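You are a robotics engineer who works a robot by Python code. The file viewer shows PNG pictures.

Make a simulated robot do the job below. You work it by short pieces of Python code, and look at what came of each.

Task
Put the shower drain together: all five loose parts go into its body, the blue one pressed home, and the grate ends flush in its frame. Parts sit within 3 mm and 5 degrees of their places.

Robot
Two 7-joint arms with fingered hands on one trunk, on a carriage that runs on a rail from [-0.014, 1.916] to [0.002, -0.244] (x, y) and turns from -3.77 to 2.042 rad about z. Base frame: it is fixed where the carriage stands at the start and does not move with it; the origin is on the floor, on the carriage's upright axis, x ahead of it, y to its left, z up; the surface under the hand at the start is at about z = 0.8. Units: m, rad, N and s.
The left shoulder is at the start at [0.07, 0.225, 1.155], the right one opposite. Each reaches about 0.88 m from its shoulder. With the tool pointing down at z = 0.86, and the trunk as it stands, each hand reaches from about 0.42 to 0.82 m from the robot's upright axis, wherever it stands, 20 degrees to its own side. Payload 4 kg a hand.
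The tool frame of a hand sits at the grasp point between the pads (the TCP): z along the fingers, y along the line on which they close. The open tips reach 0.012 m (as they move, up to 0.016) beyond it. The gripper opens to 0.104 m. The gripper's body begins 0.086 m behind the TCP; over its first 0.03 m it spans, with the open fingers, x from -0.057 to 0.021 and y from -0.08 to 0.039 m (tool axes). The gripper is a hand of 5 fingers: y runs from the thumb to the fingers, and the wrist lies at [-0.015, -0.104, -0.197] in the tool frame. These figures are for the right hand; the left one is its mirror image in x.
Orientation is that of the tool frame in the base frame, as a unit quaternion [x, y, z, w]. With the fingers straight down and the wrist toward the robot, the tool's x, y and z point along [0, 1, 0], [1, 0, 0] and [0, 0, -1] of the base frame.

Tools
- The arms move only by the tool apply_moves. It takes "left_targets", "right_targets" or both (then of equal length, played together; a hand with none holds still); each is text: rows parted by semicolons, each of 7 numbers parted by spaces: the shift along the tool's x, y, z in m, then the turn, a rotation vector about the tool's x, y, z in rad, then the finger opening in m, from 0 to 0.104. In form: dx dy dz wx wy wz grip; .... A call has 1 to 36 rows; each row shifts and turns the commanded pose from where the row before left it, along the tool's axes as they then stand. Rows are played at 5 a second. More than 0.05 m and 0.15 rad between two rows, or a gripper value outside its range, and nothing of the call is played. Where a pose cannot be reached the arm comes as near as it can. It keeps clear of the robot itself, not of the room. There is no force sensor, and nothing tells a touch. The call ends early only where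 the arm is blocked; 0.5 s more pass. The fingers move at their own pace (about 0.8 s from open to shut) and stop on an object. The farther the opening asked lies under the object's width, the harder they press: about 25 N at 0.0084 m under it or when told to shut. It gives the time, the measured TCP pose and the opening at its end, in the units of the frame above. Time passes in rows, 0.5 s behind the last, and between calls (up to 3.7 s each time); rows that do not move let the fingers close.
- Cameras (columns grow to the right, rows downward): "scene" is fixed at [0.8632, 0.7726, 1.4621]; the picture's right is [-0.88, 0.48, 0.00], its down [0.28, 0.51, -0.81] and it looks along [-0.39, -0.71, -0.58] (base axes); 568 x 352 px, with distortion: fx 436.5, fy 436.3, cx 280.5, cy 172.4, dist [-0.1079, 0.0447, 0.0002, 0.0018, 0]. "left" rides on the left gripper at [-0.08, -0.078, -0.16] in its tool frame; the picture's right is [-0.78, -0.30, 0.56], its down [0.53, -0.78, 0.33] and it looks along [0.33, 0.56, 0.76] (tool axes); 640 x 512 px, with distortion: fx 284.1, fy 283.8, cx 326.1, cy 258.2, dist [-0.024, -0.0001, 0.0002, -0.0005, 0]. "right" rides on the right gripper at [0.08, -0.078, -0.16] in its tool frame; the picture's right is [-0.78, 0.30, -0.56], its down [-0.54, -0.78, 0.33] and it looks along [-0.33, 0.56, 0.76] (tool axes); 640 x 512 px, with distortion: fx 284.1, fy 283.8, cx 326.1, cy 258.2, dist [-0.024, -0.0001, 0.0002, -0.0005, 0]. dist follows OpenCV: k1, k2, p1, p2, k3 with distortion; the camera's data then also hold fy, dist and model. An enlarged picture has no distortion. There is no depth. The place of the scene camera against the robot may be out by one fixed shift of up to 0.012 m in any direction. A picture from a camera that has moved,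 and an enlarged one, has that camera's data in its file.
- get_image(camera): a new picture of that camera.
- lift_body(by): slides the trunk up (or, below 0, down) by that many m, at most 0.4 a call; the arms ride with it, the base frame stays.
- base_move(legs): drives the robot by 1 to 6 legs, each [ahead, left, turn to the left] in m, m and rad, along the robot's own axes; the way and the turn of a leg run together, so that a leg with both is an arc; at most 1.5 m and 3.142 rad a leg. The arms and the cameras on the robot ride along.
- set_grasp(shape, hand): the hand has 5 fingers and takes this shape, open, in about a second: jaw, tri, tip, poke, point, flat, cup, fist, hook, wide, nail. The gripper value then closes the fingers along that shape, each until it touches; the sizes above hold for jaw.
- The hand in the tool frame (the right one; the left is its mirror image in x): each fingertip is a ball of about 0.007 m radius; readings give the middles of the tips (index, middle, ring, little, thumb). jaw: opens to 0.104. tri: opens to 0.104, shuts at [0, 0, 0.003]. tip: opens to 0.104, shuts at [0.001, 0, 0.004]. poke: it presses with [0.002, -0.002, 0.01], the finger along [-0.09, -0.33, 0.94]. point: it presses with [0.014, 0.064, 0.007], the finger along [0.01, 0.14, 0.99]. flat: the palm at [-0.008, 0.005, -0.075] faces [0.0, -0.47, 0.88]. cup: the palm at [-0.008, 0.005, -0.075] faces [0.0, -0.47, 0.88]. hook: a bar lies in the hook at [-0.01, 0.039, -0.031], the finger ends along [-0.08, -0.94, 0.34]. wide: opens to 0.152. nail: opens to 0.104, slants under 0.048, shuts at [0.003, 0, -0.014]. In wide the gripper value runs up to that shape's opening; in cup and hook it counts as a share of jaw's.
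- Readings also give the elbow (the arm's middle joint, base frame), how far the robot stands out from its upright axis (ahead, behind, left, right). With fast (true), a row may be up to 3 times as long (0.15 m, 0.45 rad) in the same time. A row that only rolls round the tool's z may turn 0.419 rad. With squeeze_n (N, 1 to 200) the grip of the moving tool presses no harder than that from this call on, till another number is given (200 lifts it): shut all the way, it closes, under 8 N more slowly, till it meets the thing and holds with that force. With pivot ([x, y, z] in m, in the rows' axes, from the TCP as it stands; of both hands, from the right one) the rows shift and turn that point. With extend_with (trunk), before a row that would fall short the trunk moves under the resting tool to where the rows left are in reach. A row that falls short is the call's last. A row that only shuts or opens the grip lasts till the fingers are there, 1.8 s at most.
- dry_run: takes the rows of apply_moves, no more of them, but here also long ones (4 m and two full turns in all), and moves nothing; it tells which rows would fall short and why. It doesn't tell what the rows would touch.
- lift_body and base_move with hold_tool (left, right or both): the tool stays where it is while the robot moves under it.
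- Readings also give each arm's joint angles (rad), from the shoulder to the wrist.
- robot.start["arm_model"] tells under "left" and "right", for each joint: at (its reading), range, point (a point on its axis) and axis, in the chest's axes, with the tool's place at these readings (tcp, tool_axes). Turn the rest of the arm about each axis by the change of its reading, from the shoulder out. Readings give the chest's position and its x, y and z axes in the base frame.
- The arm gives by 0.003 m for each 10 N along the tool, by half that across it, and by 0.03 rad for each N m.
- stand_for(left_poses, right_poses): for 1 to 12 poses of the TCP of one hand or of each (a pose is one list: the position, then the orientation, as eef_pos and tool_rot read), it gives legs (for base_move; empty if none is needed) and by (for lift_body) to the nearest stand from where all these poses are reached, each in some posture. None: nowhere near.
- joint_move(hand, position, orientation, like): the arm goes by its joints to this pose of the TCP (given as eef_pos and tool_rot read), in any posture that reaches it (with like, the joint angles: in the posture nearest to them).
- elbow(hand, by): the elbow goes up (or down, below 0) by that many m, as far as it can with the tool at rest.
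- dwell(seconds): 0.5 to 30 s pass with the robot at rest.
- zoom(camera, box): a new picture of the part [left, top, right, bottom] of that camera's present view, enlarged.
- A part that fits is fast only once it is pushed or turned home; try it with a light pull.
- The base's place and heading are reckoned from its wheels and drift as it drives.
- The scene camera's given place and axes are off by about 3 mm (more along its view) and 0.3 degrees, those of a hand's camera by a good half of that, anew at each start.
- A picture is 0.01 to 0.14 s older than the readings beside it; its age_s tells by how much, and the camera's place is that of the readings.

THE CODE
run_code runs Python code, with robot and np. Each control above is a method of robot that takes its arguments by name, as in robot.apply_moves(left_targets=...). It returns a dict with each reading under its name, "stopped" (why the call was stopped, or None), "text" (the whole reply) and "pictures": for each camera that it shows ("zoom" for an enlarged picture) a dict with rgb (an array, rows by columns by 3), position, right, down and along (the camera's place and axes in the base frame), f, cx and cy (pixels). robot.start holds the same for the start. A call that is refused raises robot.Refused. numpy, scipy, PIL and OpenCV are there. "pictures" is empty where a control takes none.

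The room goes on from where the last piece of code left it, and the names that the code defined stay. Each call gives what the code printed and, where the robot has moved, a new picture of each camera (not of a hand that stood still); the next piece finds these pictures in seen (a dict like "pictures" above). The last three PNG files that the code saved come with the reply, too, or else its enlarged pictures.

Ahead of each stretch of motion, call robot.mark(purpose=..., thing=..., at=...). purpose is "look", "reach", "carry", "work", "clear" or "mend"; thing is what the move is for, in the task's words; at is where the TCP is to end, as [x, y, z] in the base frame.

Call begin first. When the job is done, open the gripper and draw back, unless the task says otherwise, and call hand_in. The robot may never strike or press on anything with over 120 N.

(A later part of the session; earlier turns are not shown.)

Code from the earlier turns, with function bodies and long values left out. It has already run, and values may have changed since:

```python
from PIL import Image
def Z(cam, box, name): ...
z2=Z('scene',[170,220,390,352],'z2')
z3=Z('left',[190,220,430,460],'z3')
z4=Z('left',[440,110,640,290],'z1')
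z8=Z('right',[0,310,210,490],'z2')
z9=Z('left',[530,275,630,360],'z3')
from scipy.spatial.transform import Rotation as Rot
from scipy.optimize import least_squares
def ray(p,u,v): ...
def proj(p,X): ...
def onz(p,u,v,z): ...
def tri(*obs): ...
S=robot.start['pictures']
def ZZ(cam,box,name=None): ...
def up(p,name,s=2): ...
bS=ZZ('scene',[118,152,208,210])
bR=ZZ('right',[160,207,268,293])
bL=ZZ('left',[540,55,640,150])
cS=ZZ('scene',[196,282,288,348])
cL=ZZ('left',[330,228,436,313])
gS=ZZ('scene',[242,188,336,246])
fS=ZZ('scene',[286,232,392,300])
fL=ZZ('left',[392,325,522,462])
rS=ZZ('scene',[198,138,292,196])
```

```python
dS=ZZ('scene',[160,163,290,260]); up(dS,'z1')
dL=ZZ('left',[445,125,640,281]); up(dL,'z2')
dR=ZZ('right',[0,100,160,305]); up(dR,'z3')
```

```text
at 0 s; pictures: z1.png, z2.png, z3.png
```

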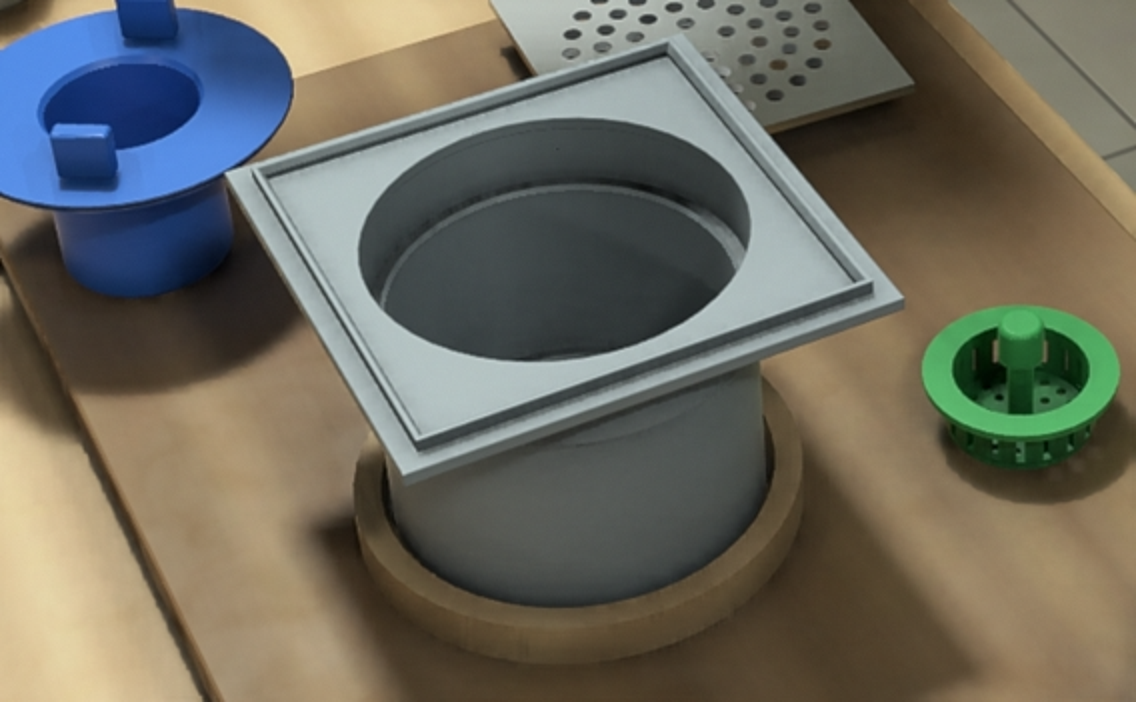

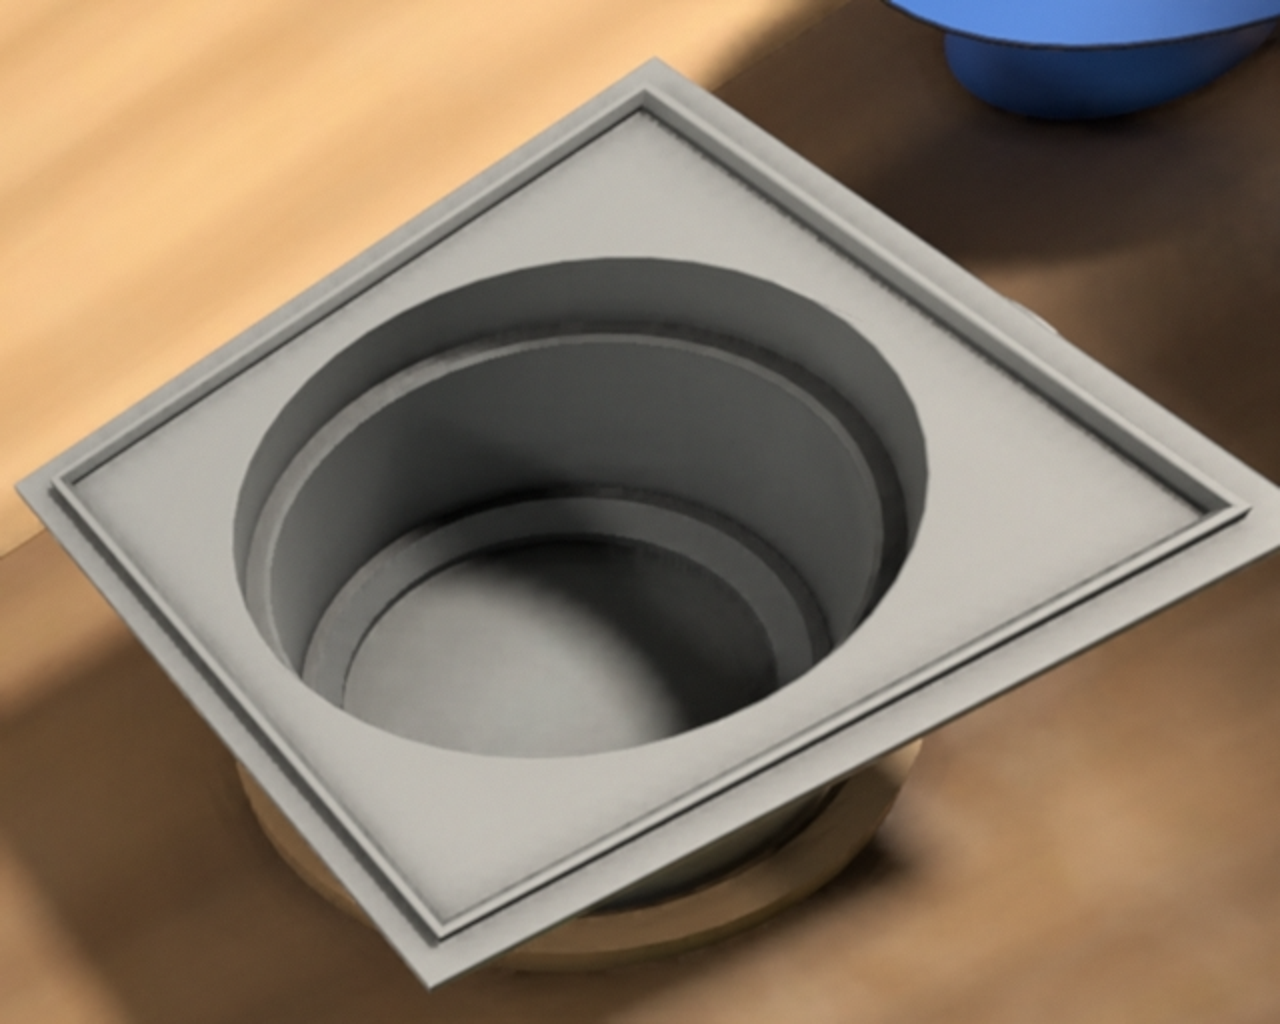

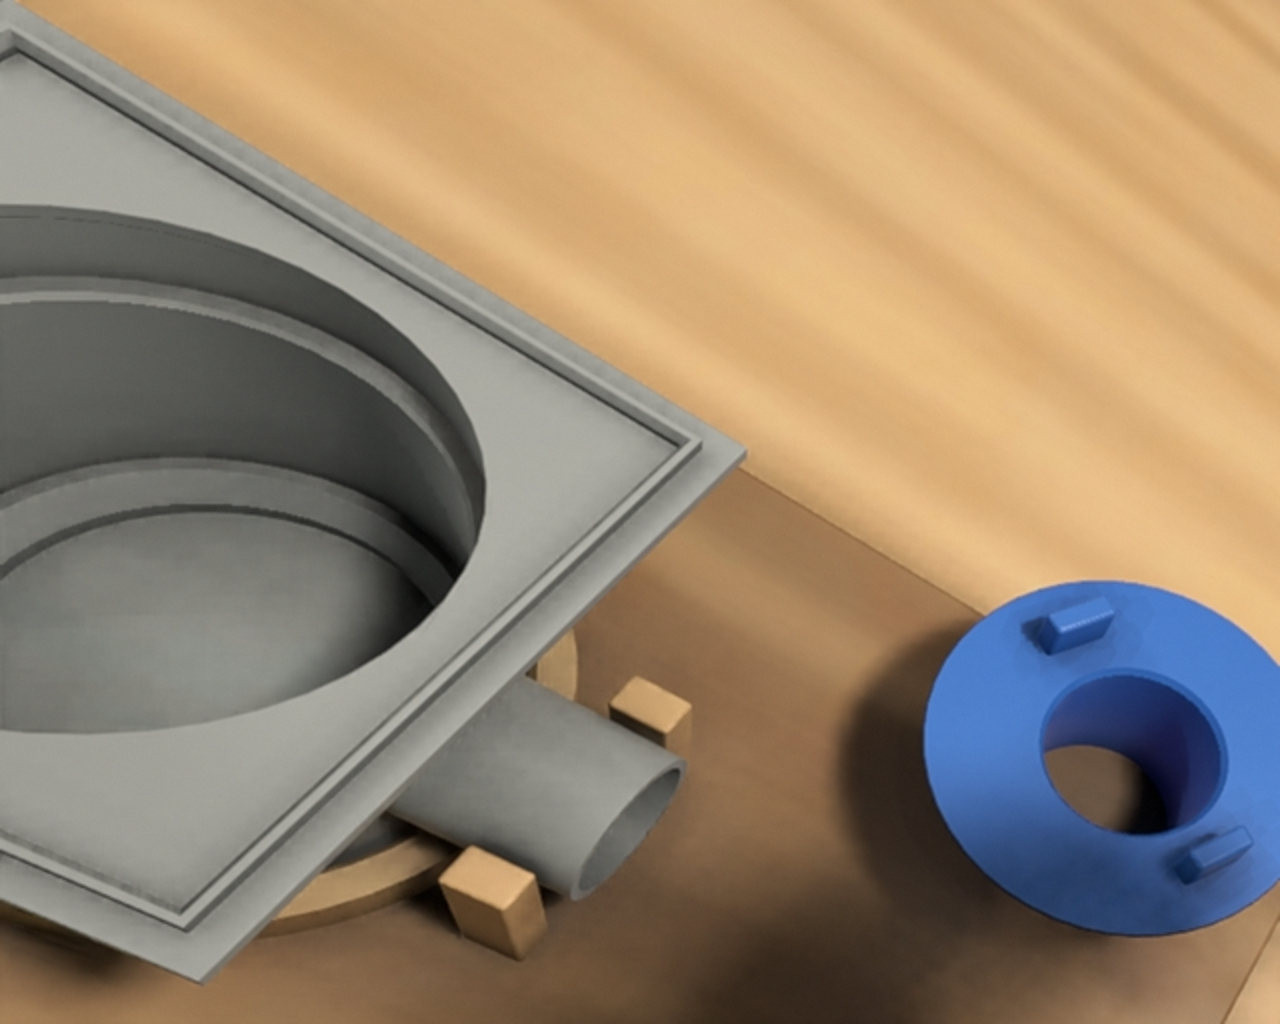

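```python
def U(p,u,v): return (p,u/2-0.5,v/2-0.5)
def N(p,u,v): return (p,u-0.5,v-0.5)
def camname(p):
    for k in S:
        if np.allclose(S[k]['position'],p['position'],atol=1e-3): return k
def corr(p,c):
    q=dict(p); R=Rot.from_rotvec(c[3:]).as_matrix()
    q['position']=np.array(p['position'])+c[:3]
    for k in('right','down','along'): q[k]=R@np.array(p[k])
    return q
def sq(cx,cy,yaw,h,z):
    c,s=np.cos(yaw),np.sin(yaw)
    return np.array([[cx+c*a*h-s*b*h,cy+s*a*h+c*b*h,z] for a,b in((1,-1),(-1,-1),(-1,1),(1,1))])
obs={
('fl',0):[U(dS,226,172),U(dL,655,57),U(dR,746,452),U(bS,744,420),U(bL,161,816)],
('fl',1):[U(dR,202,980),N(z4,630,268)],
('fl',2):[U(dS,904,298),U(dL,429,987),U(gS,355,201)],
('fl',3):[U(dS,405,474),U(dL,15,486)],
('lip',0):[U(dS,251,166),U(dR,702,441),U(bS,789,413)],
('lip',1):[U(dS,678,34),U(dL,1250,508),U(dR,186,925),U(rS,505,359)],
('lip',2):[U(dS,873,281),U(dL,441,936),U(gS,303,171)],
('lip',3):[U(dS,416,441),U(dL,50,481)],
('fr',1):[U(fS,286,32),U(fL,1033,210),U(gS,841,570)],
('fr',2):[U(fS,913,113),U(fL,942,975)],
('fr',3):[U(fS,901,614),U(fL,222,657)],
('fr',0):[U(fS,194,510),U(fL,342,44)],
('gr',0):[U(rS,186,299),N(z8,561,161)],
('gr',1):[U(rS,683,169),N(z8,384,451)],
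('gr',2):[U(rS,903,443),N(z8,52,342)],
('gr',3):[N(z8,317,41)],
('post',0):[U(cS,560,229),U(cL,543,448)],
('knob',0):[U(gS,552,240),N(z9,320,243)],
('t1',0):[U(bS,504,347),U(bR,540,174),U(bL,620,448)],
('t2',0):[U(bS,608,119),U(bR,884,742)],
}
def unpack(x):
    cams={k:x[6*i:6*i+6] for i,k in enumerate(('scene','left','right'))}
    m=x[18:]
    pts={'fl':sq(m[0],m[1],m[2],m[3],m[4]),'lip':sq(m[0],m[1],m[2],m[5],m[6]),'fr':sq(*m[7:12]),'gr':sq(*m[12:17]),
         'post':[m[17:20]],'knob':[m[20:23]],'t1':[m[23:26]],'t2':[np.r_[m[26:28],m[25]]]}
    return cams,pts
def res(x,show=False):
    cams,pts=unpack(x);r=[]
    for (n,i),ol in obs.items():
        for p,u,v in ol:
            k=camname(p);e=proj(corr(p,cams[k]),pts[n][i])[0]-[u,v]
            r+=list(e/0.8)
            if show: print(n,i,k,e.round(1))
    r+=list(cams['scene'][:3]/0.006)+list(cams['scene'][3:]/0.004)
    for k in('left','right'): r+=list(cams[k][:3]/0.0015)+list(cams[k][3:]/0.003)
    return np.array(r)
x0=np.r_[np.zeros(18),0.635,0.118,0,0.072,0.915,0.066,0.919, 0.489,0.325,0.88,0.0625,0.84, 0.517,-0.055,-0.04,0.0575,0.83, 0.703,0.343,0.867,0.503,0.148,0.849,0.735,-0.027,0.889,0.6965,-0.091]
sol=least_squares(res,x0,x_scale=0.001)
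res(sol.x,True)
print(sol.x[:18].reshape(3,6)); m=sol.x[18:]; print(m[:7],m[7:12],m[12:17],m[17:20],m[20:23],m[23:],sep='\n')
cov=np.linalg.inv(sol.jac.T@sol.jac);print(np.sqrt(np.diag(cov)))
CAM0,PTS0=unpack(sol.x)
```

```text
fl 0 scene [ 0.4 -0. ]
fl 0 left [0.3 0.2]
fl 0 right [ 1.1 -0.5]
fl 0 scene [ 0.6 -0.2]
fl 0 left [-0.3  0.4]
fl 1 right [-1.1  0.1]
fl 1 left [-0.6  1. ]
fl 2 scene [0.8 0. ]
fl 2 left [ 0.3 -0. ]
fl 2 scene [ 0.7 -1. ]
fl 3 scene [-0.1  0.4]
fl 3 left [-0.2 -0. ]
lip 0 scene [ 0.9 -0. ]
lip 0 right [0.7 0.6]
lip 0 scene [-0.4 -1.6]
lip 1 scene [-2.3  1.6]
lip 1 left [ 1.  -0.7]
lip 1 right [-0.7  0.8]
lip 1 scene [-4.   2.8]
lip 2 scene [ 0.7 -0.1]
lip 2 left [-0.9  0.3]
lip 2 scene [ 0.5 -0.4]
lip 3 scene [ 0.7 -0.3]
lip 3 left [ 0.1 -1.4]
fr 1 scene [-0.3 -0.4]
fr 1 left [-0.5 -0.2]
fr 1 scene [ 0.  -0.9]
fr 2 scene [-0.2  0.3]
fr 2 left [-0.3  0.3]
fr 3 scene [-0.3  0.7]
fr 3 left [0.7 0.4]
fr 0 scene [0.2 0.2]
fr 0 left [0.3 0.1]
gr 0 scene [-0.1 -0.3]
gr 0 right [ 0.4 -0.1]
gr 1 scene [ 0.  -0.4]
gr 1 right [ 0.  -0.5]
gr 2 scene [1.4 0.3]
gr 2 right [ 0.2 -0.8]
gr 3 right [-0.1  0.9]
post 0 scene [-0.2 -0.1]
post 0 left [-0.   0.2]
knob 0 scene [1.1 0.3]
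knob 0 left [ 0.1 -0.7]
t1 0 scene [0.1 0.4]
t1 0 right [ 0.2 -0.1]
t1 0 left [0.2 0.2]
t2 0 scene [-0.  -0.5]
t2 0 right [-0.1 -0.1]
[[-0.0047  0.0016  0.0011 -0.0001 -0.0011  0.0017]
 [ 0.0017  0.0005 -0.001   0.0028 -0.0006  0.001 ]
 [-0.0014 -0.0007  0.001  -0.0015 -0.005  -0.0009]]
[0.6358 0.1204 0.0073 0.0721 0.9166 0.0658 0.9206]
[0.4892 0.3276 0.8848 0.062  0.8455]
[ 0.5172 -0.056  -0.0421  0.0574  0.8333]
[0.7013 0.3451 0.8704]
[0.5034 0.1518 0.8534]
[ 0.7336 -0.0278  0.8906  0.6952 -0.0924]
[0.0026 0.0038 0.0019 0.0013 0.0014 0.0019 0.0012 0.0013 0.0011 0.0017 0.0018 0.0019 0.0012 0.0014 0.0011 0.0026 0.0022 0.002  0.0014 0.0012 0.002  0.0004
 0.0023 0.0004 0.0023 0.0013 0.0017 0.0022 0.0004 0.0027 0.0013 0.0017 0.0024 0.0003 0.0028 0.0017 0.0018 0.0025 0.0012 0.0013 0.0027 0.0018 0.0016 0.0025
 0.0017 0.0018]
at 0 s; pictures: none, as the robot has not moved
```

```python
obs[('lip',1)]=[U(dL,1250,508),U(dR,186,925)]
sol=least_squares(res,sol.x,x_scale=0.001); CAM0,PTS0=unpack(sol.x); m=sol.x[18:]
print(sol.x[:18].reshape(3,6)); print(m[:7],m[7:12],m[12:17],m[17:20],m[20:23],m[23:],sep='\n')
def C(p): return corr(p,CAM0[camname(p)])
def circ(cx,cy,z,r,n=120):
    t=np.linspace(0,2*np.pi,n,endpoint=False);return np.stack([cx+r*np.cos(t),cy+r*np.sin(t),np.full(n,z)],1)
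def fitc(ob,x0,fix={},cf=None):
    cf=cf or C
    names=['cx','cy','z','r'];free=[i for i,n in enumerate(names) if n not in fix]
    def full(y):
        x=np.array(x0,float)
        for i,n in enumerate(names):
            if n in fix:x[i]=fix[n]
        x[free]=y;return x
    def f(y):
        x=full(y)
        return [np.hypot(*(onz(cf(p),u,v,x[2])[:2]-x[:2]))-x[3] for p,u,v in ob]
    s=least_squares(f,np.array(x0,float)[free],x_scale=0.001)
    return full(s.x).round(4), round(float(np.sqrt(np.mean(np.square(s.fun))))*1000,2)
def UU(p,*a): return [U(p,a[i],a[i+1]) for i in range(0,len(a),2)]
def NN(p,*a): return [N(p,a[i],a[i+1]) for i in range(0,len(a),2)]
bx,by=m[0],m[1]
print('bore',fitc(UU(dS,359,255,570,118,750,215,540,361)+UU(dL,233,540,630,257,929,470,540,758)+UU(dR,486,495,20,205,100,734),[bx,by,0.917,0.052]))
print('ledge inner',fitc(UU(dS,383,305,575,191,735,270)+UU(dL,271,590,620,343,882,530)+UU(dR,80,302,300,347,440,460),[bx,by,0.89,0.048],{'cx':bx,'cy':by}))
print('ledge outer',fitc(UU(dL,244,580,620,320,907,520)+UU(dR,80,276,300,320),[bx,by,0.89,0.048],{'cx':bx,'cy':by,'r':0.0525}))
print('low ring inner',fitc(UU(dL,343,690,560,535,778,670)+UU(dR,200,505,0,570,430,590),[bx,by,0.83,0.04],{'cx':bx,'cy':by}))
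print('low ring outer',fitc(UU(dL,302,670,590,485,833,640)+UU(dR,180,457,0,492,440,555),[bx,by,0.83,0.04],{'cx':bx,'cy':by}))
print('blue flange',fitc(UU(bS,280,350,856,275,570,478,690,149)+UU(bR,158,480,590,93,1122,570,690,958)+UU(bL,438,560,840,797,1250,70),[0.714,-0.06,0.875,0.05]))
print('blue hole',fitc(UU(bS,431,320,707,285,600,225)+UU(bR,437,490,645,305,900,530,690,720)+UU(bL,717,490,1120,257,920,605),[0.714,-0.06,0.875,0.025]))
print('blue hole2',fitc(UU(bS,441,325,701,290,600,238)+UU(bR,448,490,645,324,882,540,690,714)+UU(bL,730,505,1110,282),[0.714,-0.06,0.875,0.025]))
print('blue bottom out',fitc(UU(bS,590,628,490,592,752,550,680,610)+UU(bL,830,916,660,867,1100,825),[0.714,-0.06,0.81,0.025]))
print('blue bottom in',fitc(UU(bR,450,514,540,494,660,527,750,680),[0.714,-0.06,0.81,0.025],{'cx':0.7144,'cy':-0.06}))
print('cup rim',fitc(UU(cS,308,275,570,52,550,474,790,335)+UU(cL,310,490,600,201,826,420,530,733),[0.70,0.345,0.865,0.04]))
print('cup rim in',fitc(UU(cS,328,275,570,67,550,456)+UU(cL,328,490,600,220,804,425,530,711),[0.70,0.345,0.865,0.04]))
print('cup bottom',fitc(UU(cS,565,657,730,595,460,638)+UU(cL,942,540,680,812,840,745),[0.70,0.345,0.81,0.04]))
print('cup post',fitc(UU(cS,516,238,606,238,560,198)+UU(cL,499,455,545,405,545,497),[0.70,0.345,0.865,0.007],{'z':0.869}))
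print('green rim',fitc(UU(gS,385,322,552,211,719,322,552,434)+NN(z9,125,240,290,116,513,285,345,408),[0.503,0.152,0.835,0.03]))
print('green in',fitc(UU(gS,435,318,667,318,552,396)+NN(z9,179,240,300,158,449,275,335,361),[0.503,0.152,0.835,0.02]))
print('green knob',fitc(UU(gS,513,252,592,252)+NN(z9,268,248,368,248,320,209),[0.503,0.152,0.85,0.007],{'z':0.8515}))
print('green bottom',fitc(UU(gS,552,491,470,470,630,470),[0.503,0.152,0.81,0.02],{'cx':0.5034,'cy':0.1518}))
print('frame hole',fitc(UU(fS,304,305,560,127,838,345,590,526)+UU(fL,346,405,590,177,909,510,680,747),[0.489,0.3276,0.842,0.048]))
print('frame hole bot',fitc(UU(fS,530,228,700,265,380,262)+UU(fL,385,400,680,730,470,235),[0.489,0.3276,0.81,0.048],{'cx':m[7],'cy':m[8]}))
print('mat corner',tri(*[(C(p),u,v) for p,u,v in (U(fS,961,438),U(fL,628,878))]))
```

```text
[[-0.0044  0.0015 -0.0007 -0.0017  0.0011  0.001 ]
 [ 0.0015  0.0006 -0.001   0.0026  0.0005  0.0011]
 [-0.0012 -0.0007  0.0011 -0.0003 -0.0024 -0.0008]]
[0.635  0.1205 0.0083 0.0719 0.917  0.0656 0.9208]
[0.4884 0.3274 0.8845 0.0619 0.8461]
[ 0.5163 -0.0555 -0.0423  0.0572  0.8346]
[0.7003 0.3449 0.8707]
[0.5027 0.1519 0.8544]
[ 0.7324 -0.0274  0.8913  0.694  -0.0919]
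bore (array([0.635 , 0.1206, 0.9171, 0.0544]), 0.21)
ledge inner (array([0.635 , 0.1205, 0.8932, 0.0501]), 0.54)
ledge outer (array([0.635 , 0.1205, 0.8992, 0.0525]), 1.15)
low ring inner (array([0.635 , 0.1205, 0.8247, 0.0418]), 0.39)
low ring outer (array([0.635 , 0.1205, 0.8351, 0.0491]), 0.77)
blue flange (array([ 0.7138, -0.0601,  0.8734,  0.054 ]), 0.41)
blue hole (array([ 0.7138, -0.0599,  0.8741,  0.0259]), 0.16)
blue hole2 (array([ 0.7137, -0.0599,  0.8719,  0.0244]), 0.15)
blue bottom out (array([ 0.7133, -0.0595,  0.8156,  0.0268]), 0.22)
blue bottom in (array([ 0.7144, -0.06  ,  0.8162,  0.024 ]), 0.09)
cup rim (array([0.7005, 0.3453, 0.8651, 0.0406]), 0.09)
cup rim in (array([0.7005, 0.3453, 0.8652, 0.0375]), 0.08)
cup bottom (array([0.7009, 0.3454, 0.8183, 0.0413]), 0.18)
cup post (array([0.7005, 0.3451, 0.869 , 0.0073]), 0.26)
green rim (array([0.5027, 0.1516, 0.8354, 0.0302]), 0.16)
green in (array([0.5027, 0.1515, 0.8357, 0.0209]), 0.07)
green knob (array([0.5029, 0.152 , 0.8515, 0.0073]), 0.24)
green bottom (array([0.5034, 0.1518, 0.8142, 0.0217]), 0.09)
frame hole (array([0.4884, 0.3274, 0.8421, 0.0495]), 0.22)
frame hole bot (array([0.4884, 0.3274, 0.8154, 0.0492]), 0.65)
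mat corner (array([0.4236, 0.3678, 0.8136]), [0.1, 0.1])
at 0 s; pictures: none, as the robot has not moved
```

```python
def OZ(t,z): return onz(C(t[0]),t[1],t[2],z)
t1=np.array([OZ(t,0.8908) for t in UU(bR,459,175,599,128,626,175,490,222)]);t2=np.array([OZ(t,0.8908) for t in UU(bR,806,752,934,688,963,731,835,799)])
cb=np.array([0.7137,-0.0599]); d=t1.mean(0)[:2]-t2.mean(0)[:2]; ang=np.arctan2(d[1],d[0]); d/=np.linalg.norm(d); e=np.array([-d[1],d[0]])
print(np.degrees(ang)); print((np.r_[t1,t2][:,:2]-cb)@np.c_[d,e])
# card
o,d1=ray(C(z3),447,292);_,d2=ray(C(z3),240,105);n=np.cross(d1,d2)
os_,ds=ray(C(z2),191,141);t=((o-os_)@n)/(ds@n);cardTop=os_+t*ds;print('card top corner',cardTop, proj(C(z3),cardTop))
print('card bottom',onz(C(z3),447,292,0.81),onz(C(z3),135,455,0.81),'base plate',onz(C(z3),377,114,0.81),onz(C(z3),310,160,0.81))
print('card top edge far',onz(C(z2),320,351,cardTop[2]))
print('box bottom corner',onz(C(z3),379,93,0.808),onz(C(z3),300,147,0.808))
for z in (0.9,0.95,1.0,1.05): print(z,onz(C(z2),57,124,z),onz(C(z2),30,133,z),onz(C(z2),170,351,z))
rR=ZZ('right',[45,340,175,455]); up(rR,'z1')
a=ZZ('left',[190,170,350,300]); up(a,'z2')
```

```text
59.0899731087468
[[ 0.0403  0.0087]
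 [ 0.0405 -0.0084]
 [ 0.0343 -0.0083]
 [ 0.0341  0.0084]
 [-0.0347  0.0086]
 [-0.0344 -0.0083]
 [-0.0403 -0.0086]
 [-0.0408  0.0086]]
card top corner [0.7332 0.4515 1.0691] [[175.269   46.5525]]
card bottom [0.5795 0.4427 0.81  ] [0.5733 0.8473 0.81  ] base plate [0.7655 0.4432 0.81  ] [0.7631 0.5348 0.81  ]
card top edge far [0.7331 0.5704 1.0691]
box bottom corner [0.7868 0.4334 0.808 ] [0.7854 0.5435 0.808 ]
0.9 [0.752  0.2561 0.9   ] [0.7703 0.2551 0.9   ] [0.7514 0.4433 0.9   ]
0.95 [0.7615 0.3022 0.95  ] [0.7782 0.3013 0.95  ] [0.761  0.4727 0.95  ]
1.0 [0.771  0.3484 1.    ] [0.7861 0.3475 1.    ] [0.7705 0.5022 1.    ]
1.05 [0.7805 0.3945 1.05  ] [0.794  0.3937 1.05  ] [0.7801 0.5317 1.05  ]
at 0 s; pictures: z1.png, z2.png
```

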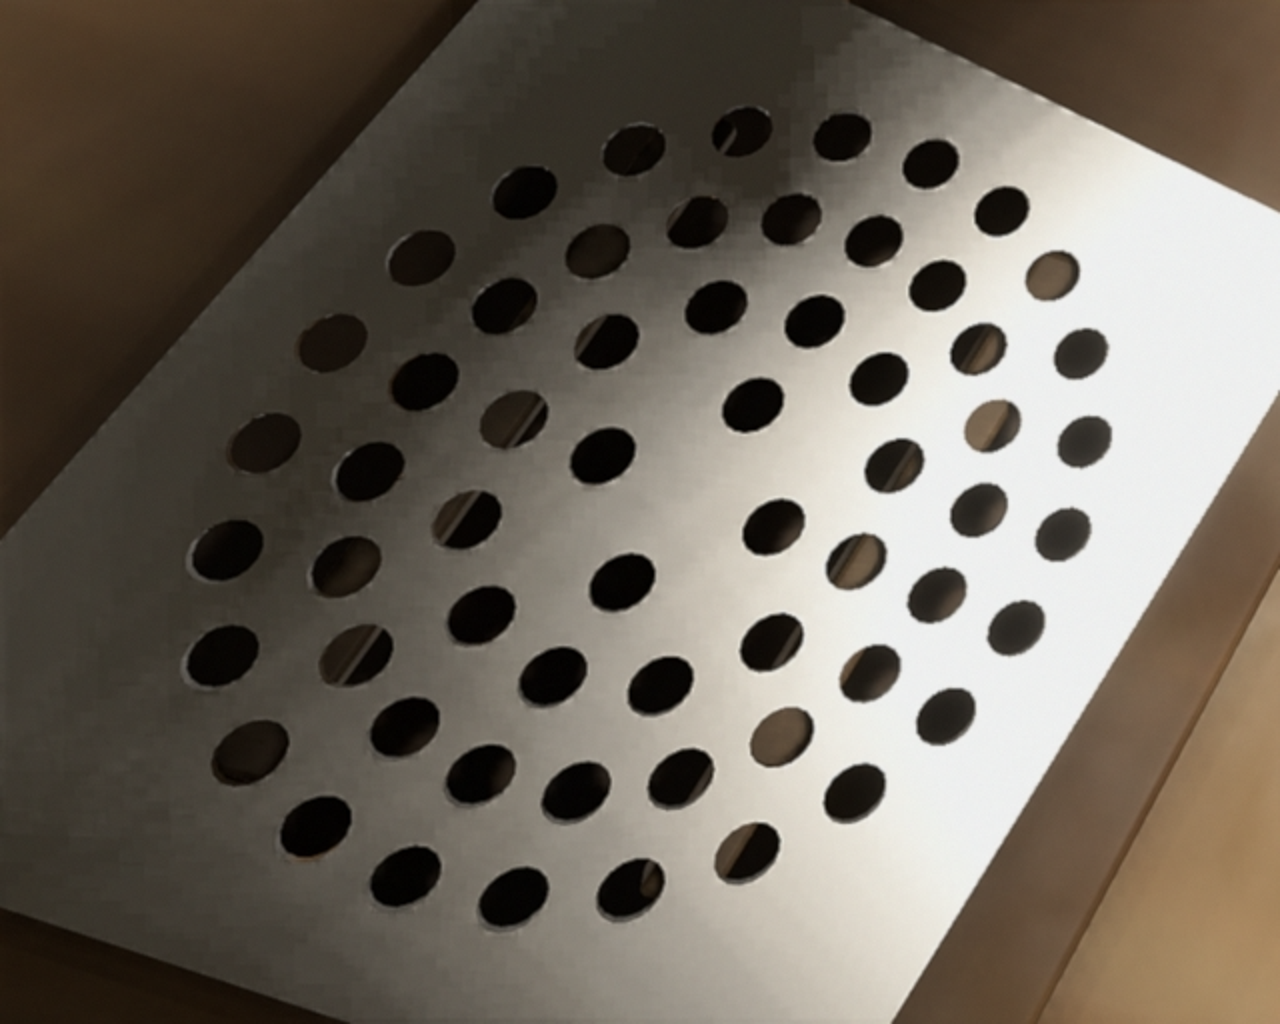

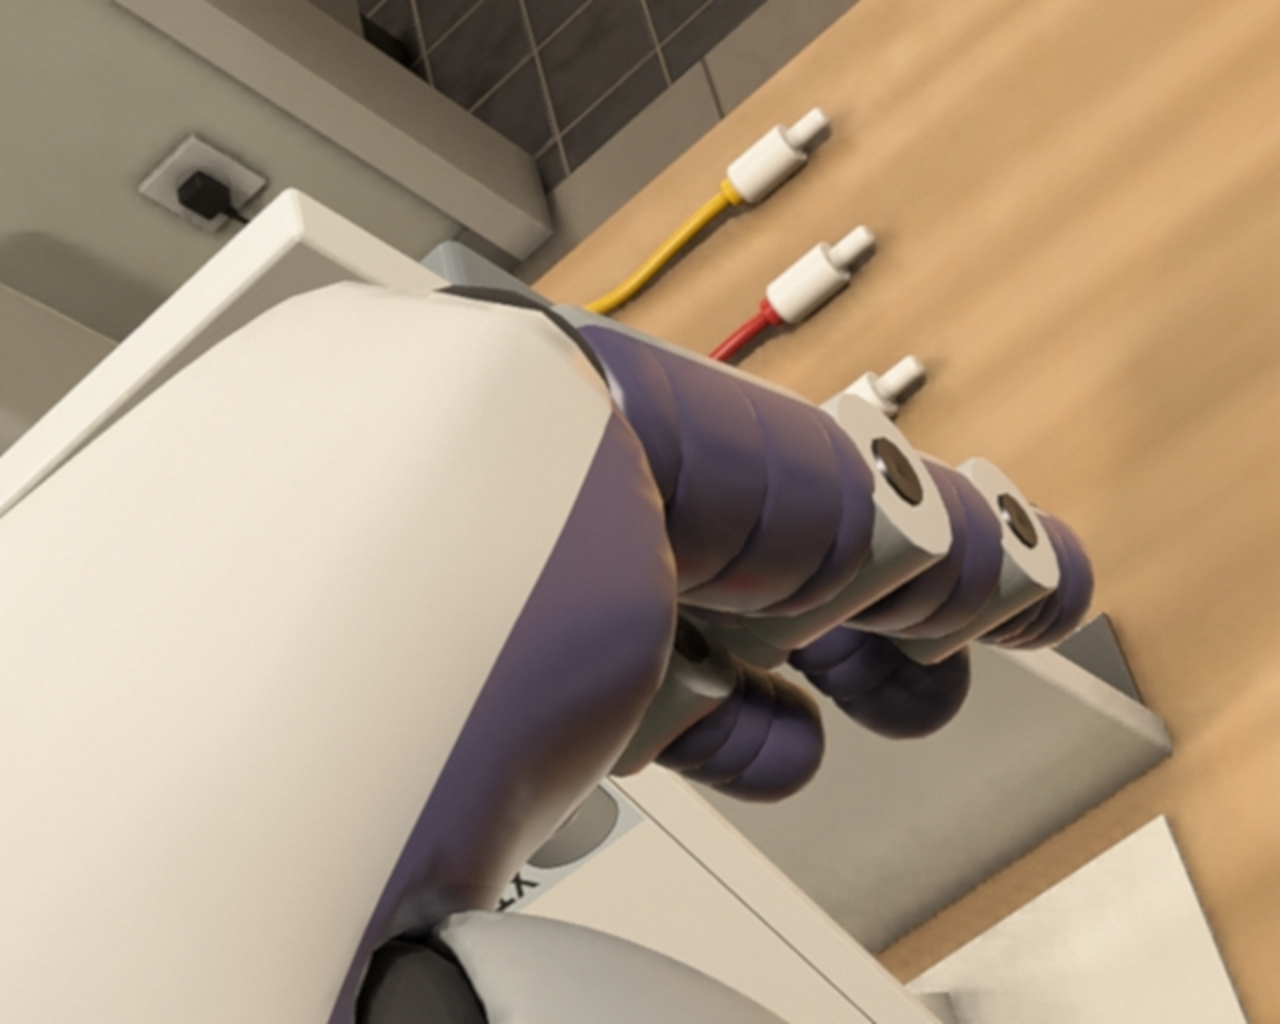

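```python
hS=ZZ('scene',[255,30,425,165]); up(hS,'z1')
hS2=ZZ('scene',[125,0,255,85]); up(hS2,'z2')
print(robot.start['text'])
```

```text
time_s: 0.0
left_eef_pos: [0.5375, 0.3189, 1.1368]
left_tool_rot: [0.708, 0.706, -0.001, 0.001]
left_gripper_width: 0.1033
left_shape: jaw
left_fingertips: [[-0.006, 0.0578, 0.0029], [0.0111, 0.0586, 0.0035], [0.0277, 0.0599, -0.0003], [0.0433, 0.0568, -0.018], [0.0009, -0.0588, 0.0018]]
left_joint angles: [1.379, 1.033, -0.735, 1.89, 1.218, -1.756, 0.651]
left_elbow: [0.2542, 0.511, 1.1351]
right_eef_pos: [0.6098, -0.133, 1.0877]
right_tool_rot: [0.707, 0.707, 0.0, 0.0]
right_gripper_width: 0.1037
right_shape: jaw
right_fingertips: [[0.007, 0.0583, 0.0032], [-0.0115, 0.0593, 0.0034], [-0.0285, 0.0595, 0.0002], [-0.0435, 0.0565, -0.0193], [0.0004, -0.0586, 0.0024]]
right_joint angles: [1.566, 0.609, -1.169, 1.717, -2.087, 1.635, -2.157]
right_elbow: [0.3591, -0.4046, 1.1606]
trunk travel left (down, up): [-0.65, 0.29]
robot x, y, heading: [-0.0036, 0.0006, -0.001]
stands out: [0.686, 0.228, 2.137, 0.48]
chest position: [0.0002, 0.0004, 1.1543]
chest axes: [[1.0, 0.0, 0.0], [0.0, 1.0, 0.0], [0.0, 0.0, 1.0]]
at 0 s; pictures: z1.png, z2.png
```

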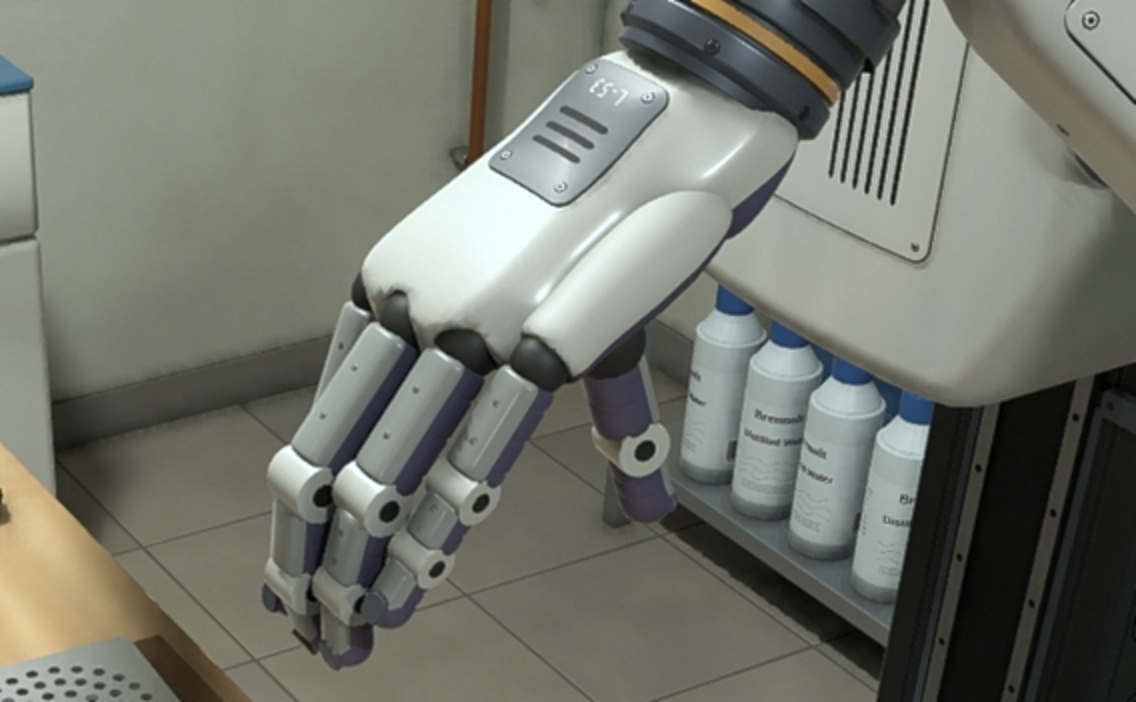

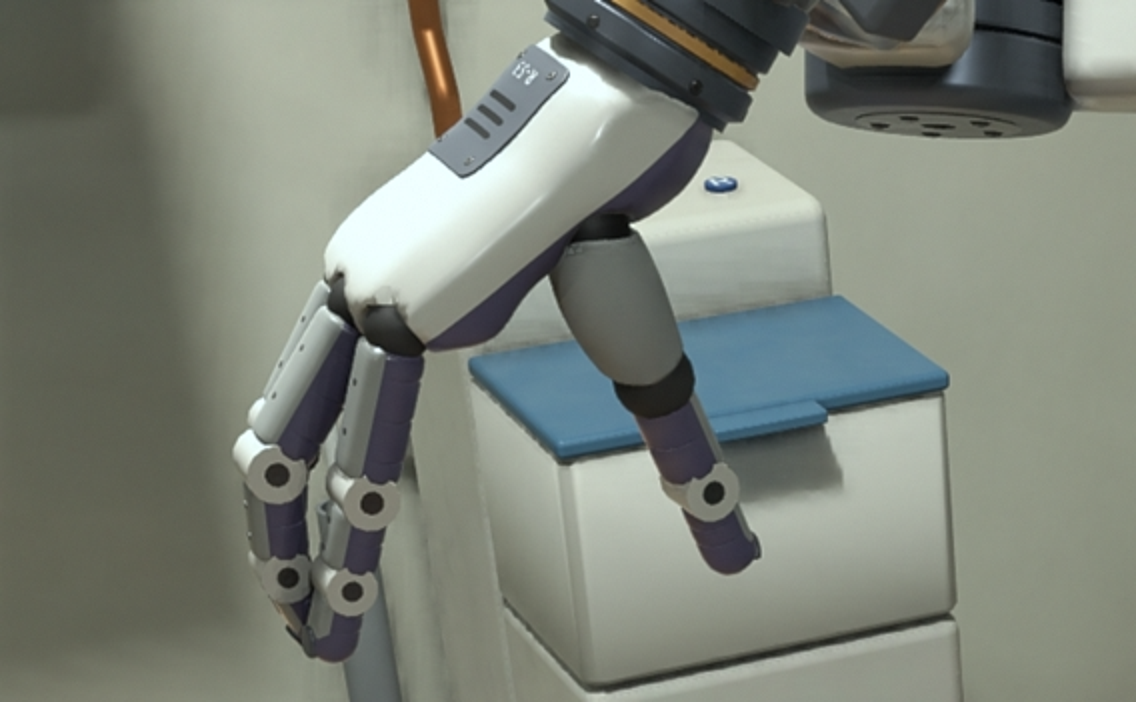

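```python
robot.mark(purpose='reach',thing='white cup',at=[0.70,0.345,0.866])
r=robot.set_grasp(shape='tip',hand='left')
print(r['text'])
hS=ZZ('scene',[255,30,425,165]); up(hS,'z1')
```

```text
time_s: 0.9
left_eef_pos: [0.5374, 0.3189, 1.1368]
left_tool_rot: [0.708, 0.706, -0.001, 0.001]
left_gripper_width: 0.103
left_shape: tip
left_fingertips: [[-0.0017, 0.0583, 0.0031], [0.0096, -0.0035, -0.0416], [0.0251, -0.0079, -0.0501], [0.0372, -0.0091, -0.0561], [0.0009, -0.0588, 0.0018]]
left_joint angles: [1.379, 1.033, -0.735, 1.89, 1.218, -1.756, 0.653]
left_elbow: [0.2542, 0.511, 1.1351]
right_eef_pos: [0.6097, -0.1329, 1.0877]
right_tool_rot: [0.707, 0.707, 0.0, 0.0]
right_gripper_width: 0.1037
right_shape: jaw
right_fingertips: [[0.007, 0.0583, 0.0032], [-0.0115, 0.0593, 0.0034], [-0.0285, 0.0595, 0.0002], [-0.0435, 0.0565, -0.0193], [0.0004, -0.0586, 0.0024]]
right_joint angles: [1.566, 0.609, -1.169, 1.717, -2.087, 1.635, -2.157]
right_elbow: [0.3591, -0.4046, 1.1606]
trunk travel left (down, up): [-0.65, 0.29]
robot x, y, heading: [-0.0036, 0.0006, -0.001]
stands out: [0.686, 0.228, 2.137, 0.48]
chest position: [0.0002, 0.0004, 1.1543]
chest axes: [[1.0, 0.0, 0.0], [0.0, 1.0, 0.0], [0.0, 0.0, 1.0]]
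at 1 s; pictures: scene, z1.png
```

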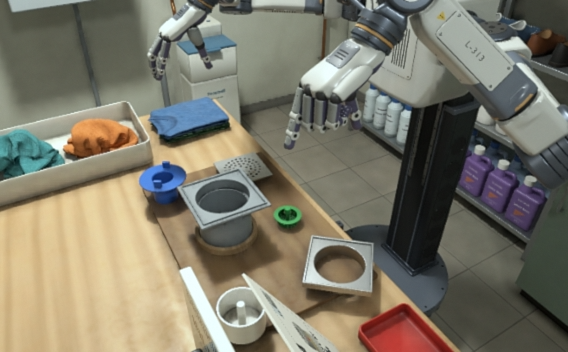

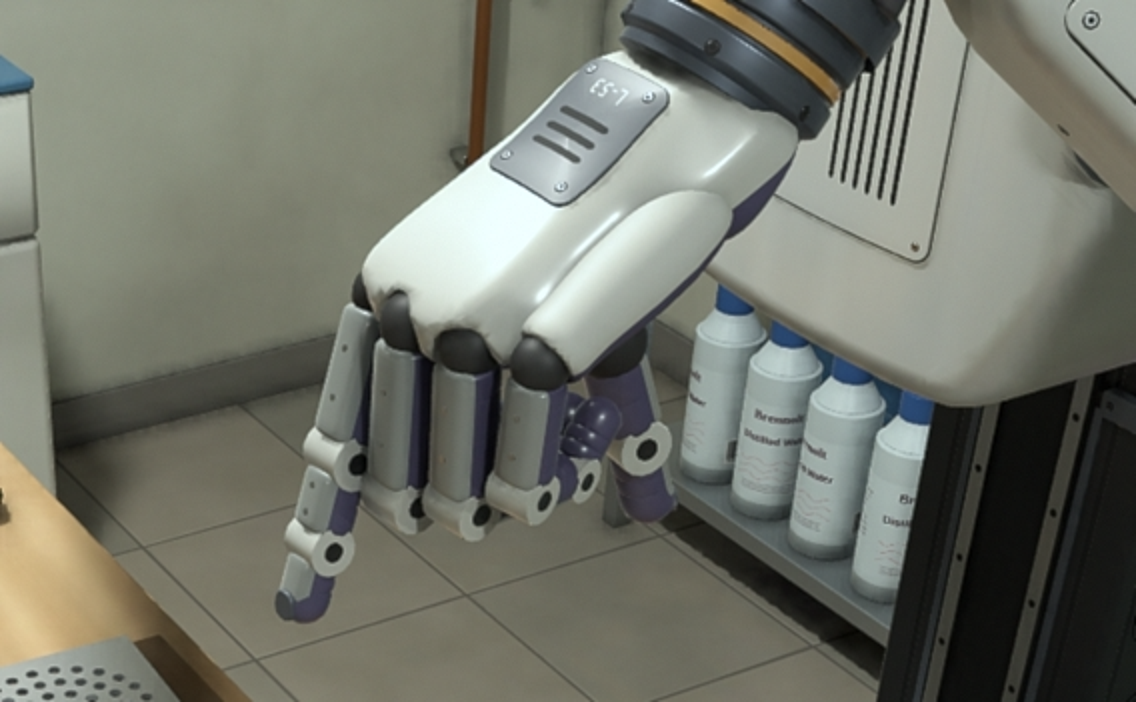

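```python
last=r
def pose(h,r=None):
    r=r or last
    return np.array(r[h+'_eef_pos'],float),Rot.from_quat(r[h+'_tool_rot']).as_matrix()
P,R=pose('left')
def ontoolx(p,u,v,x,P,R):
    o,d=ray(p,u,v);o=R.T@(o-P);d=R.T@d;return o+d*(x-o[0])/d[0]
hs=corr(hS,CAM0['scene'])
for n,(u,v,x) in dict(litPIP=(543,501,0.053),litDIP=(588,481,0.047),litMCP=(540,362,0.048),ringPIP=(481,516,0.038),midPIP=(416,510,0.019),idxPIP=(357,464,0.001),idxDIP=(333,552,0.004),thIP=(646,451,0.008),idxtip=(305,600,-0.0017),thtip=(648,495,0.0009)).items():
    print(n,ontoolx(hs,u/2-.5,v/2-.5,x,P,R))
tips=np.array(last['left_fingertips'])@R.T+P
print((proj(hs,tips)+.5)*2)
a=ZZ('left',[150,180,420,440]); up(a,'z1'); hL=a
print((proj(corr(hL,CAM0['left']),tips)+.5)*2)
```

```text
litPIP [ 0.053   0.02   -0.0441]
litDIP [ 0.047   0.0016 -0.0421]
litMCP [ 0.048   0.0209 -0.0811]
ringPIP [ 0.038   0.0285 -0.0343]
midPIP [ 0.019   0.0364 -0.0287]
idxPIP [ 0.001   0.0444 -0.036 ]
idxDIP [ 0.004   0.053  -0.0124]
thIP [ 0.008  -0.0487 -0.0196]
idxtip [-0.0017  0.0584  0.0047]
thtip [ 0.0009 -0.0572  0.0007]
[[305.2807 595.357 ]
 [523.9538 419.633 ]
 [572.2938 411.3821]
 [604.4903 408.6915]
 [651.8385 497.0763]]
[[756.3614 262.8315]
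 [628.4703 516.8144]
 [515.0065 584.3462]
 [424.8312 624.6983]
 [954.8916 883.6327]]
at 1 s; pictures: z1.png
```

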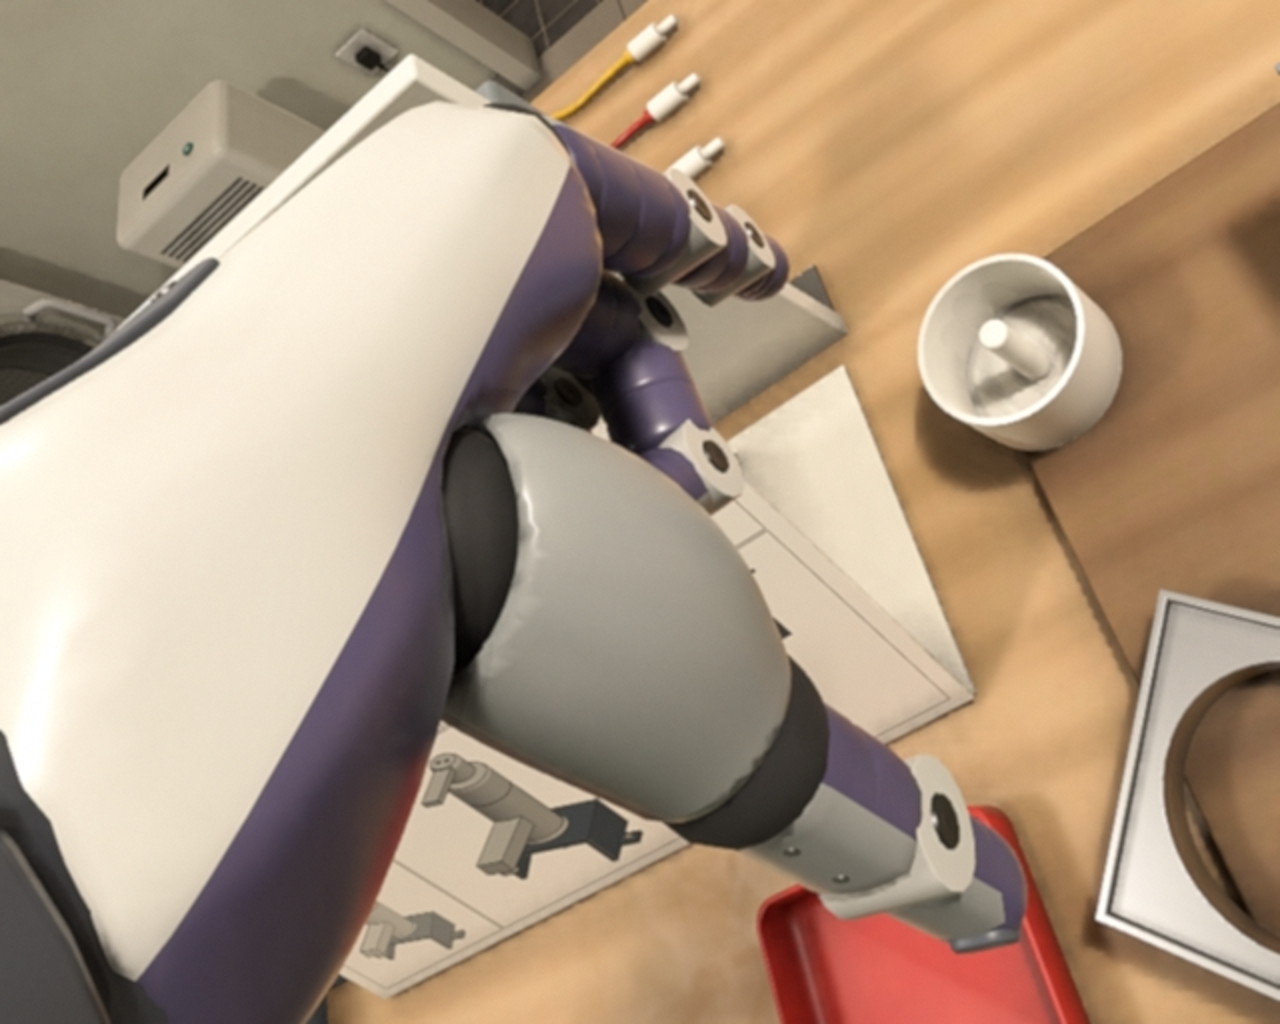

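```python
from scipy.spatial.transform import Slerp
R0=np.array([[0,1,0],[1,0,0],[0,0,-1.]])
def ori(yaw=0,lean=0,pitch=0):
    # yaw about base z (deg), lean about tool y, pitch about tool x
    return Rot.from_euler('z',yaw,degrees=True).as_matrix()@R0@Rot.from_euler('y',lean,degrees=True).as_matrix()@Rot.from_euler('x',pitch,degrees=True).as_matrix()
CMD={h:[*pose(h,robot.start),0.104] for h in('left','right')}
def rows_from(h,poses,start=None):
    p,R,g=start or CMD[h];out=[]
    for q,Q,gg in poses:
        d=R.T@(np.array(q)-p);w=Rot.from_matrix(R.T@Q).as_rotvec()
        out.append(' '.join('%.5f'%v for v in(*d,*w,gg)));p,R=np.array(q),Q
    return ';'.join(out)
def plan(h,p1,R1=None,g1=None,via=(),step=0.035,wstep=0.11,n=None,rspan=(0,1),gspan=(0,1),start=None):
    """Bezier path with control points via, eased at both ends"""
    p0,Ra,g0=start or CMD[h];R1=Ra if R1 is None else R1;g1=g0 if g1 is None else g1
    ctrl=np.array([p0,*via,p1],float)
    from scipy.special import comb
    t=np.linspace(0,1,400);k=len(ctrl)-1
    B=np.stack([comb(k,i)*t**i*(1-t)**(k-i) for i in range(k+1)],1)@ctrl
    s=np.r_[0,np.cumsum(np.linalg.norm(np.diff(B,axis=0),axis=1))];L=s[-1]
    ang=np.linalg.norm(Rot.from_matrix(Ra.T@R1).as_rotvec())
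    if n is None: n=max(2,int(np.ceil(1.35*max(L/step,ang/wstep/(rspan[1]-rspan[0])))))
    tt=(np.arange(n)+.5)/n;v=np.minimum(1,np.minimum(tt,1-tt)/0.25);u=np.cumsum(v)/v.sum()
    sl=Slerp([0,1],Rot.from_matrix([Ra,R1]));out=[]
    f=lambda a,sp:float(np.clip((a-sp[0])/(sp[1]-sp[0]),0,1))
    for a in u:
        q=np.array([np.interp(a*L,s,B[:,i]) for i in range(3)]) if L>1e-7 else np.array(p1,float)
        out.append((q,sl(f(a,rspan)).as_matrix(),g0+(g1-g0)*f(a,gspan)))
    return out
LOG=[]
def report(h):
    P,R=pose(h);e=Rot.from_matrix(R@CMD[h][1].T).as_rotvec()
    print(h,'pos',P,'err mm',((P-CMD[h][0])*1000).round(1),'rot err',e.round(4),'w',last[h+'_gripper_width'],'tips',[last[h+'_fingertips'][i] for i in(0,1,4)],'elbow',last[h+'_elbow'])
def go(h,poses,**kw):
    global last
    r=robot.apply_moves(**{h+'_targets':rows_from(h,poses)},**kw)
    last=r;CMD[h]=[np.array(poses[-1][0]),poses[-1][1],poses[-1][2]];LOG.append(r)
    print('t',r['time_s'],'stopped',r['stopped'],'n',len(poses),'chest',r['chest position']);report(h)
    if r['stopped']: print(r['text'])
    return r
def dry(h,poses):
    r=robot.dry_run(**{h+'_targets':rows_from(h,poses)});print(r['text'])
Rc=ori(0,14); print(Rc, Rc@np.array([0.015,-0.104,-0.197]))
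cup=np.array([0.7005,0.3452]);body=np.array([0.635,0.1205])
dry('left',[(np.r_[cup,0.93],Rc,0.035),(np.r_[cup,0.866],Rc,0.035),(np.r_[cup,0.99],Rc,0.035),(np.r_[body,0.99],Rc,0.035),(np.r_[body,0.87],Rc,0.035)])
```

```text
[[ 0.      1.      0.    ]
 [ 0.9703  0.      0.2419]
 [ 0.2419  0.     -0.9703]] [-0.104  -0.0331  0.1948]
every row is in reach
left fingertips at the last pose, as now bent (base frame): [[0.694, 0.121, 0.866], [0.632, 0.12, 0.912], [0.628, 0.133, 0.924], [0.627, 0.143, 0.933], [0.577, 0.122, 0.867]]
at 1 s; pictures: scene
```

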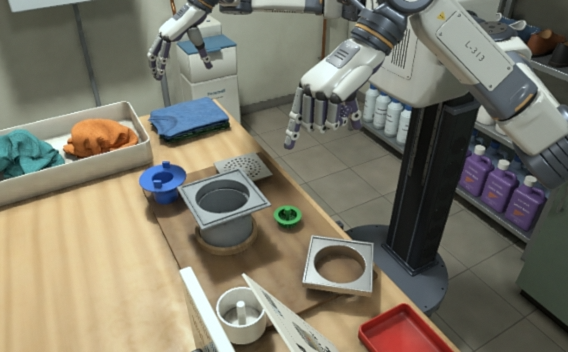

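```python
robot.mark(purpose='reach',thing='white cup',at=[0.7005,0.3445,0.866])
go('left',plan('left',[0.7005,0.3445,0.895],Rc,0.036,via=[[0.7005,0.3445,1.02]],rspan=(0,0.8),gspan=(0,0.8)))
def around(cam,X,half,name=None,pic=None):
    p=(pic or last['pictures'])[cam];u,v=proj(p,X)[0];H,W=p['rgb'].shape[:2];hw=half;hh=half*H/W
    u=np.clip(u,hw,W-hw);v=np.clip(v,hh,H-hh)
    z=ZZ(cam,[u-hw,v-hh,u+hw,v+hh]);z['cam']=cam
    if name: up(z,name)
    return z
c1L=around('left',[0.7005,0.345,0.875],90,'z1')
c1S=around('scene',[0.7005,0.345,0.89],70,'z2')
```

```text
t 3.8 stopped None n 12 chest [0.0003, 0.0004, 1.1538]
left pos [0.7022 0.3436 0.8933] err mm [ 1.7 -0.9 -1.7] rot err [0.0009 0.0014 0.0002] w 0.034 tips [[0.0004, 0.0242, 0.0039], [0.0084, -0.0045, -0.047], [-0.0001, -0.0247, 0.0032]] elbow [0.3067, 0.4453, 1.0525]
Traceback (most recent call last):
  File "code17", line 10, in <module>
    c1L=around('left',[0.7005,0.345,0.875],90,'z1')
  File "code17", line 5, in around
    p=(pic or last['pictures'])[cam];u,v=proj(p,X)[0];H,W=p['rgb'].shape[:2];hw=half;hh=half*H/W
      ~~~~~~~~~~~~~~~~~~~~~~~~~^^^^^
KeyError: 'left'
at 4 s; pictures: scene, left
```

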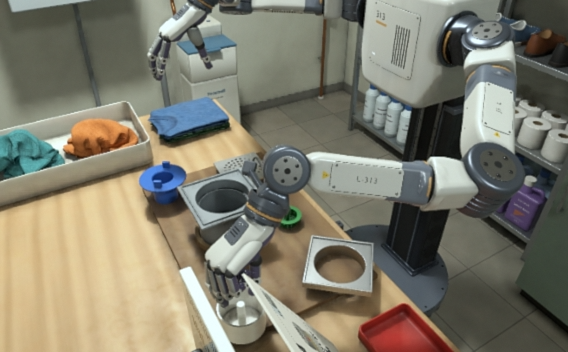

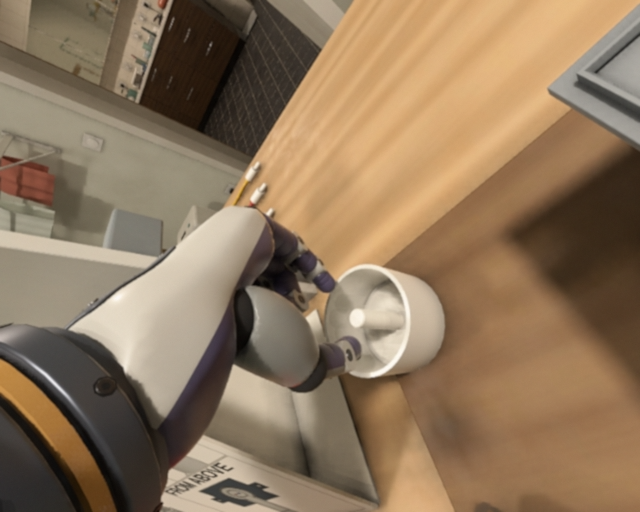

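```python
def around(cam,X,half,name=None):
    p=robot.get_image(camera=cam);global last;last=p;p=p['pictures'][cam]
    u,v=proj(p,X)[0];H,W=p['rgb'].shape[:2];hw=half;hh=half*H/W
    u=np.clip(u,hw,W-hw);v=np.clip(v,hh,H-hh)
    z=ZZ(cam,[u-hw,v-hh,u+hw,v+hh]);z['cam']=cam
    if name: up(z,name)
    return z
c1L=around('left',[0.7005,0.345,0.86],100,'z1')
c1S=around('scene',[0.7005,0.345,0.88],70,'z2')
report('left');print(c1L['position'],c1L['along'])
P,R=pose('left');print(R.T@(c1L['position']-P),R.T@c1L['right'],R.T@c1L['along'])
P,R=pose('left',robot.start);print(R.T@(z4['position']-P),R.T@z4['right'],R.T@z4['along'])
```

```text
Traceback (most recent call last):
  File "code18", line 11, in <module>
    report('left');print(c1L['position'],c1L['along'])
    ~~~~~~^^^^^^^^
  File "code16", line 33, in report
    P,R=pose(h);e=Rot.from_matrix(R@CMD[h][1].T).as_rotvec()
        ~~~~^^^
  File "code15", line 5, in pose
    return np.array(r[h+'_eef_pos'],float),Rot.from_quat(r[h+'_tool_rot']).as_matrix()
                    ~^^^^^^^^^^^^^^
KeyError: 'left_eef_pos'
at 4 s; pictures: z1.png, z2.png
```

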